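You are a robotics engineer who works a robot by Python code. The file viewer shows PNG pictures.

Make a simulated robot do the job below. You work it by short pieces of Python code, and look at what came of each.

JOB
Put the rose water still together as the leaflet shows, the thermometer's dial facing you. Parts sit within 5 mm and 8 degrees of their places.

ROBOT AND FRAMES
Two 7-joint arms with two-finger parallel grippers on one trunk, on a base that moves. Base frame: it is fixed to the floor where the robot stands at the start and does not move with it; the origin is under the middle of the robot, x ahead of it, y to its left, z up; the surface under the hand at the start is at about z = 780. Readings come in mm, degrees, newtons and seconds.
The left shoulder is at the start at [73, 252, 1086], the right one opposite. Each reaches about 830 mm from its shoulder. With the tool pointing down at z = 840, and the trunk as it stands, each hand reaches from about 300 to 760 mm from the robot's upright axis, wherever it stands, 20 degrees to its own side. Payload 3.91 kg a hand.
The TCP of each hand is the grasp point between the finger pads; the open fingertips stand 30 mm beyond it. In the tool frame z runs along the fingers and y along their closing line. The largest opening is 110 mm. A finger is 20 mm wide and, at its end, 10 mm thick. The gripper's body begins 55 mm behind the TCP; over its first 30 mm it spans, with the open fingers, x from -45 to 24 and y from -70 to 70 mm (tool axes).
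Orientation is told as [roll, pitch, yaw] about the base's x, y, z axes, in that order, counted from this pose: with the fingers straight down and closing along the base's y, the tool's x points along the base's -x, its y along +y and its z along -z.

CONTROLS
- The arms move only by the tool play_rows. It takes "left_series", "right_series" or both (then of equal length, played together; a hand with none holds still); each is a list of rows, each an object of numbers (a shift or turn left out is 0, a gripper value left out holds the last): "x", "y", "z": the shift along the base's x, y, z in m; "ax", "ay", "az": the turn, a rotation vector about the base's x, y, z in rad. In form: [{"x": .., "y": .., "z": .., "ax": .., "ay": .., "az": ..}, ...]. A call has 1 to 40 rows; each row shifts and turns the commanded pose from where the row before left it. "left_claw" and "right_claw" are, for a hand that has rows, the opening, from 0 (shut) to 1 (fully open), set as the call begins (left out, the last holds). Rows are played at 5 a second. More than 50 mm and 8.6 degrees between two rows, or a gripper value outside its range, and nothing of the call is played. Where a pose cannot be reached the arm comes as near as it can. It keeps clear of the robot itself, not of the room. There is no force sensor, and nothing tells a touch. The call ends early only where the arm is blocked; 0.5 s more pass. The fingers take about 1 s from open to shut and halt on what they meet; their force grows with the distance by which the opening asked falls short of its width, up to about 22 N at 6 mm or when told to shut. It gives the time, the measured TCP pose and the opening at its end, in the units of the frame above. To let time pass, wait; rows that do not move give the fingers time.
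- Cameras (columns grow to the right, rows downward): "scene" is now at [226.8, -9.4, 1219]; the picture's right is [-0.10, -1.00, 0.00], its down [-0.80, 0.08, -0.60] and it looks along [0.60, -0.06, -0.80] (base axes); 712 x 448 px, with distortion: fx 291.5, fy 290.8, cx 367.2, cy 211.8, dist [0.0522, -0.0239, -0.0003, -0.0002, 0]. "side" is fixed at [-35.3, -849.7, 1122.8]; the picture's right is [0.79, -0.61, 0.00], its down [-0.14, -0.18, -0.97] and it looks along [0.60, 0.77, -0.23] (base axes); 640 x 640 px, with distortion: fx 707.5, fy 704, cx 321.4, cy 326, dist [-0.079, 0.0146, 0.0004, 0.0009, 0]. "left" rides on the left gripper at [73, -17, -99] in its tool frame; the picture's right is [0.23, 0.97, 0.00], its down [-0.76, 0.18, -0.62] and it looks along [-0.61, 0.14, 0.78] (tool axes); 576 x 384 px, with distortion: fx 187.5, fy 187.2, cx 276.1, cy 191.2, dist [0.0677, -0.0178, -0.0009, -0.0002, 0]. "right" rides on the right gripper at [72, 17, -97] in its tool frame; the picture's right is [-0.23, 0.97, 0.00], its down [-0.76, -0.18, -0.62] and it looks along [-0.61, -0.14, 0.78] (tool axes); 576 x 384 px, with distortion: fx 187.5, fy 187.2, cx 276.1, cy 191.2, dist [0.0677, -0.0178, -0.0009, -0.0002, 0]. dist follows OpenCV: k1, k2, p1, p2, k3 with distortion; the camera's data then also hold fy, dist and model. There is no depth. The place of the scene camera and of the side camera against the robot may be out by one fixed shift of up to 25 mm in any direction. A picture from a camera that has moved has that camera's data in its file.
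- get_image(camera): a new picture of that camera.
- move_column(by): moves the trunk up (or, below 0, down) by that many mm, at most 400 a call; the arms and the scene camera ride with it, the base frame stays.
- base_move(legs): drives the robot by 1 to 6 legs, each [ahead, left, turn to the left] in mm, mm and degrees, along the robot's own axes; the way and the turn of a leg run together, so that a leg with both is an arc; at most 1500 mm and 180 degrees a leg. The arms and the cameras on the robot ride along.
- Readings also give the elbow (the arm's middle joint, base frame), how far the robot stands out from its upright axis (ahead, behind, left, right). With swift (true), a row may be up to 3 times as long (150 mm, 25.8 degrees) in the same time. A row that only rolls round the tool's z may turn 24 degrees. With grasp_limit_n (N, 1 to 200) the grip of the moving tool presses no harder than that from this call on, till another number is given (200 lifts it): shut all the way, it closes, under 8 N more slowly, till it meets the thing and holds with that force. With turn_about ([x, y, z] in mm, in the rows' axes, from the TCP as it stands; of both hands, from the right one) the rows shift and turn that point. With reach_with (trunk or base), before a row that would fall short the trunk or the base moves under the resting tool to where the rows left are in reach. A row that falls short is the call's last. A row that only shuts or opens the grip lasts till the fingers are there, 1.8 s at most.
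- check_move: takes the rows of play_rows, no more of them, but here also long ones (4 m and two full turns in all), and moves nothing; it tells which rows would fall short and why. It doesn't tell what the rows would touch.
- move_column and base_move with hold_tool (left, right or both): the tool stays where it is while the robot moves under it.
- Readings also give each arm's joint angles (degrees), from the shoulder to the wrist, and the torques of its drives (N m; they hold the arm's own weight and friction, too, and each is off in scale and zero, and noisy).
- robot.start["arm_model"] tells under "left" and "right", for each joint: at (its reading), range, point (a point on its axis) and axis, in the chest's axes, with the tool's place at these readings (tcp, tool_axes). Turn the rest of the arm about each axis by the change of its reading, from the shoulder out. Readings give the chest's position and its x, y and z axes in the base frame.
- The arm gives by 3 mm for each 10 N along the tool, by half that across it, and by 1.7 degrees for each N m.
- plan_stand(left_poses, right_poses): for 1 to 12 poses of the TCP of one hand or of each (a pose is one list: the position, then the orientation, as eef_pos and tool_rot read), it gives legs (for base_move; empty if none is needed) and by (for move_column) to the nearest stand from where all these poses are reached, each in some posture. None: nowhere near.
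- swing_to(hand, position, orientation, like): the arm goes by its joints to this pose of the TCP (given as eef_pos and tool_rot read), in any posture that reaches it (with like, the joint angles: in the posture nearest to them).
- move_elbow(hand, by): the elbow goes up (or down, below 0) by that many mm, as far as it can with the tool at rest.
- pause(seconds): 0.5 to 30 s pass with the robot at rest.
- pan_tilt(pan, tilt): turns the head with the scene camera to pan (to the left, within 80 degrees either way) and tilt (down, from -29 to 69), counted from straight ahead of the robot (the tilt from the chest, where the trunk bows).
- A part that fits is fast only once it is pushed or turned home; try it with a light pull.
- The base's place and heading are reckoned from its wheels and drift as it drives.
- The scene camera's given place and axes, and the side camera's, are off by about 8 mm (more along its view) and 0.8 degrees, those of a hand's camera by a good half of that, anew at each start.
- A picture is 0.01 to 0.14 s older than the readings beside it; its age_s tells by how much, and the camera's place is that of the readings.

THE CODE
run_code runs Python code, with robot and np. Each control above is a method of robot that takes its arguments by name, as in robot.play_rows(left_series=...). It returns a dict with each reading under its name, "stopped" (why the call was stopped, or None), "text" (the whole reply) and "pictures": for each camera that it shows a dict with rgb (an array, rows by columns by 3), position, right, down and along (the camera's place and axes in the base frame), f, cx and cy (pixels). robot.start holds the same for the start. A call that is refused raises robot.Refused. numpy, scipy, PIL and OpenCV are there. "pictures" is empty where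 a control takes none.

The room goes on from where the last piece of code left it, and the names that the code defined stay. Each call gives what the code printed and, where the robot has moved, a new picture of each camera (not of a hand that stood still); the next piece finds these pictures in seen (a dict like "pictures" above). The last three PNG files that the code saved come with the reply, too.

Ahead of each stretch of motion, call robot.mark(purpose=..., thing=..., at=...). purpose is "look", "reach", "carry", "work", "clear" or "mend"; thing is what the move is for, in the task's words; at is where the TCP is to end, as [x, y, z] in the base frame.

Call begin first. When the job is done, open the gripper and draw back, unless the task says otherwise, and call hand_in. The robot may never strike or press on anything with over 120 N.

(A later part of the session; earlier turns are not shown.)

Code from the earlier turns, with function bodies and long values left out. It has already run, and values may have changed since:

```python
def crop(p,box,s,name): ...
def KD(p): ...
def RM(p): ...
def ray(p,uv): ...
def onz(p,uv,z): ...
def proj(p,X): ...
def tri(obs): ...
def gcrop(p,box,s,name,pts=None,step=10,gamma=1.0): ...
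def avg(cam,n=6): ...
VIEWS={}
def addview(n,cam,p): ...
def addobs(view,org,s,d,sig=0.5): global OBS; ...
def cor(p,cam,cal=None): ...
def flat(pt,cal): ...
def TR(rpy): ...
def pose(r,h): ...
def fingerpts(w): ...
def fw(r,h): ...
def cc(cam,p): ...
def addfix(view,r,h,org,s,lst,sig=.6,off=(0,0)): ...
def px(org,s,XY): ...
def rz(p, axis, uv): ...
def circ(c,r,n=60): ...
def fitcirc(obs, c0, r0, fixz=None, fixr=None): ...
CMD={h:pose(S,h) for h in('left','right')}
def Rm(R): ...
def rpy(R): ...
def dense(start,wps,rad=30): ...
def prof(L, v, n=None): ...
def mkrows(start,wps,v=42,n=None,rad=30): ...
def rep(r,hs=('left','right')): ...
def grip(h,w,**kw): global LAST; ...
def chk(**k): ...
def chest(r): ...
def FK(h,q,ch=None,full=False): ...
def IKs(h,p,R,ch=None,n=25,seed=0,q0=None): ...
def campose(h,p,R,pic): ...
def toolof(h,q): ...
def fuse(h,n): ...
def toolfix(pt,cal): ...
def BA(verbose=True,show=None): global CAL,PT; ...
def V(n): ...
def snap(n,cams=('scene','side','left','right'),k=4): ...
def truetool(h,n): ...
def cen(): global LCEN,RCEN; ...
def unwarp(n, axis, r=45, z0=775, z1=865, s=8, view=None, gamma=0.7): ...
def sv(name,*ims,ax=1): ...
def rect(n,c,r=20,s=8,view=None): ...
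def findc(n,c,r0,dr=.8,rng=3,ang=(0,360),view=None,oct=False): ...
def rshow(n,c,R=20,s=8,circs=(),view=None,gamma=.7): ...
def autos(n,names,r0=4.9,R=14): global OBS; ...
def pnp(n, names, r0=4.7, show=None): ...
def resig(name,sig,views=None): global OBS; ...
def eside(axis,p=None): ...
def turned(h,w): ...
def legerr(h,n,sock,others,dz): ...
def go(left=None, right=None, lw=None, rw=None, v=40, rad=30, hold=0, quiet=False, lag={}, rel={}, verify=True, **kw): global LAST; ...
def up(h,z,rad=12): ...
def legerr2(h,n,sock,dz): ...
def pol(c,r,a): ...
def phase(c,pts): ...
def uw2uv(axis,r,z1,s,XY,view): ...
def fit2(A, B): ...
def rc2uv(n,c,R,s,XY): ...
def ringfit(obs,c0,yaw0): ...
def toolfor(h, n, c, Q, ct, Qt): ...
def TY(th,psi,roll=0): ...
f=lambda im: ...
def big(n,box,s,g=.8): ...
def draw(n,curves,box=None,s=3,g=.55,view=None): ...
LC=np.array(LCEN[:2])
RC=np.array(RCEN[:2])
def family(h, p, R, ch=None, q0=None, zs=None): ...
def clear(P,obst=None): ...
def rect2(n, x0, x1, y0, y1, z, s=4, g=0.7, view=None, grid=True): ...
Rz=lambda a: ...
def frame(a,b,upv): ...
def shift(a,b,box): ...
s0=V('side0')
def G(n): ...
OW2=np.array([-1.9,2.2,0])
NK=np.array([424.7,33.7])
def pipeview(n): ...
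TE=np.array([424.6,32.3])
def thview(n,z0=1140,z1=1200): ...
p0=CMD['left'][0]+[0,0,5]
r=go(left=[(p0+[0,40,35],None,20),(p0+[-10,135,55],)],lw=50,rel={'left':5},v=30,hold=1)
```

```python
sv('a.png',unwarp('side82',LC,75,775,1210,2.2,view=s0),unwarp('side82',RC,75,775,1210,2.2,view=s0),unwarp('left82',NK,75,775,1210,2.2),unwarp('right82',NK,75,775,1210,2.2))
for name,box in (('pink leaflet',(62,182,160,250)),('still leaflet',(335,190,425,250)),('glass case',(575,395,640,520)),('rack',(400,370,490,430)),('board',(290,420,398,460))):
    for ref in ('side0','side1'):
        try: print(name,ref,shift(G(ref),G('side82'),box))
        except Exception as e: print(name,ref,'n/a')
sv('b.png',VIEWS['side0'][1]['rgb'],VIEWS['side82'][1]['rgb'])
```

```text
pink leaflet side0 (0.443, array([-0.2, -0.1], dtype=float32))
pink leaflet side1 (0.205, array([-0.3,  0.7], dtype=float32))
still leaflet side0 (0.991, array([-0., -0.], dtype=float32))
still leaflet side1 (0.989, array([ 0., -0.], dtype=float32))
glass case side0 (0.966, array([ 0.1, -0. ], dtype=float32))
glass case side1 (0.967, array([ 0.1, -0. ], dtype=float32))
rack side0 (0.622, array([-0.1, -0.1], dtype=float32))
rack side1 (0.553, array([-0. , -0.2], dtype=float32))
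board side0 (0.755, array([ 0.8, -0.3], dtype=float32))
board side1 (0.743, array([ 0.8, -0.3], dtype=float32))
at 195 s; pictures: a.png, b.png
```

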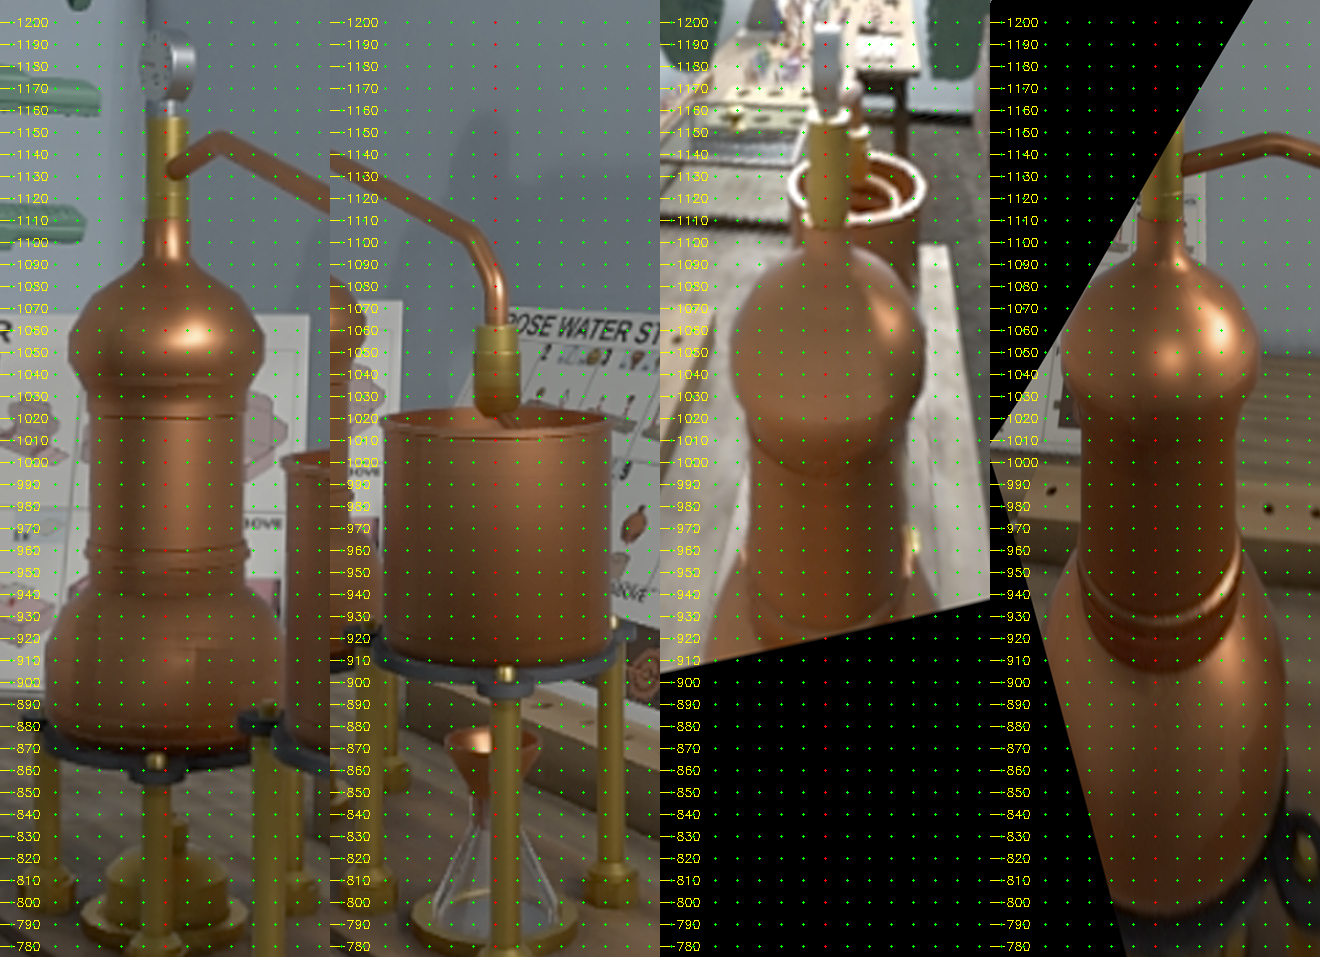

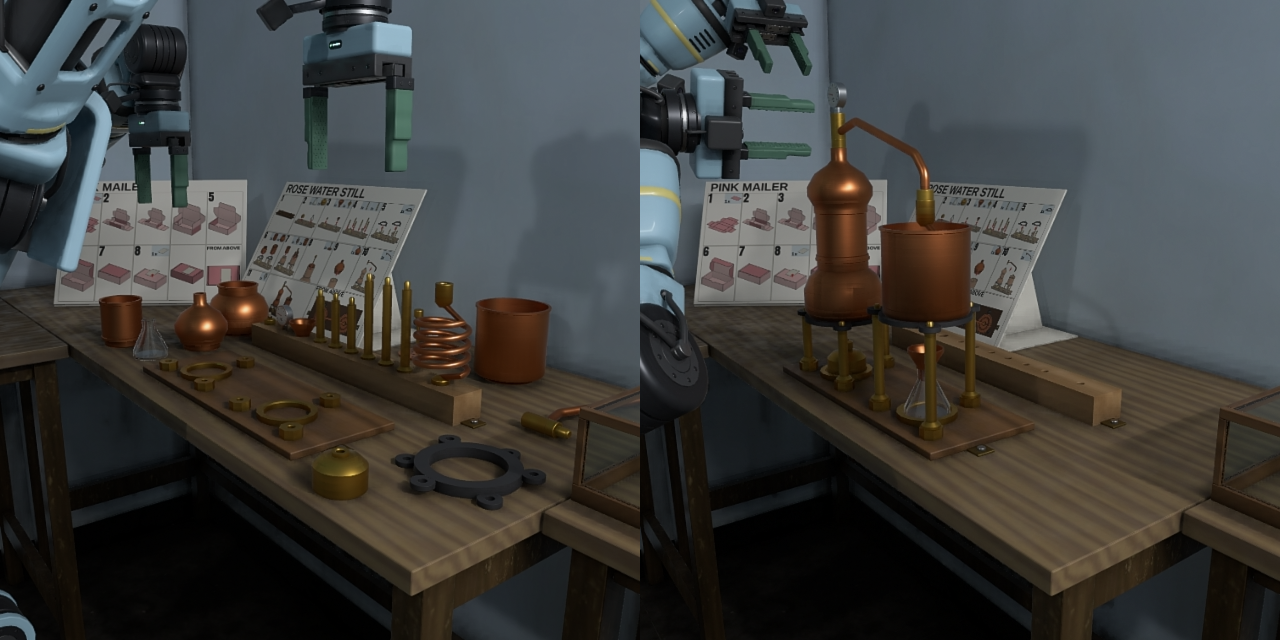

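Request:
hand_in()

```text
Handed in.
```

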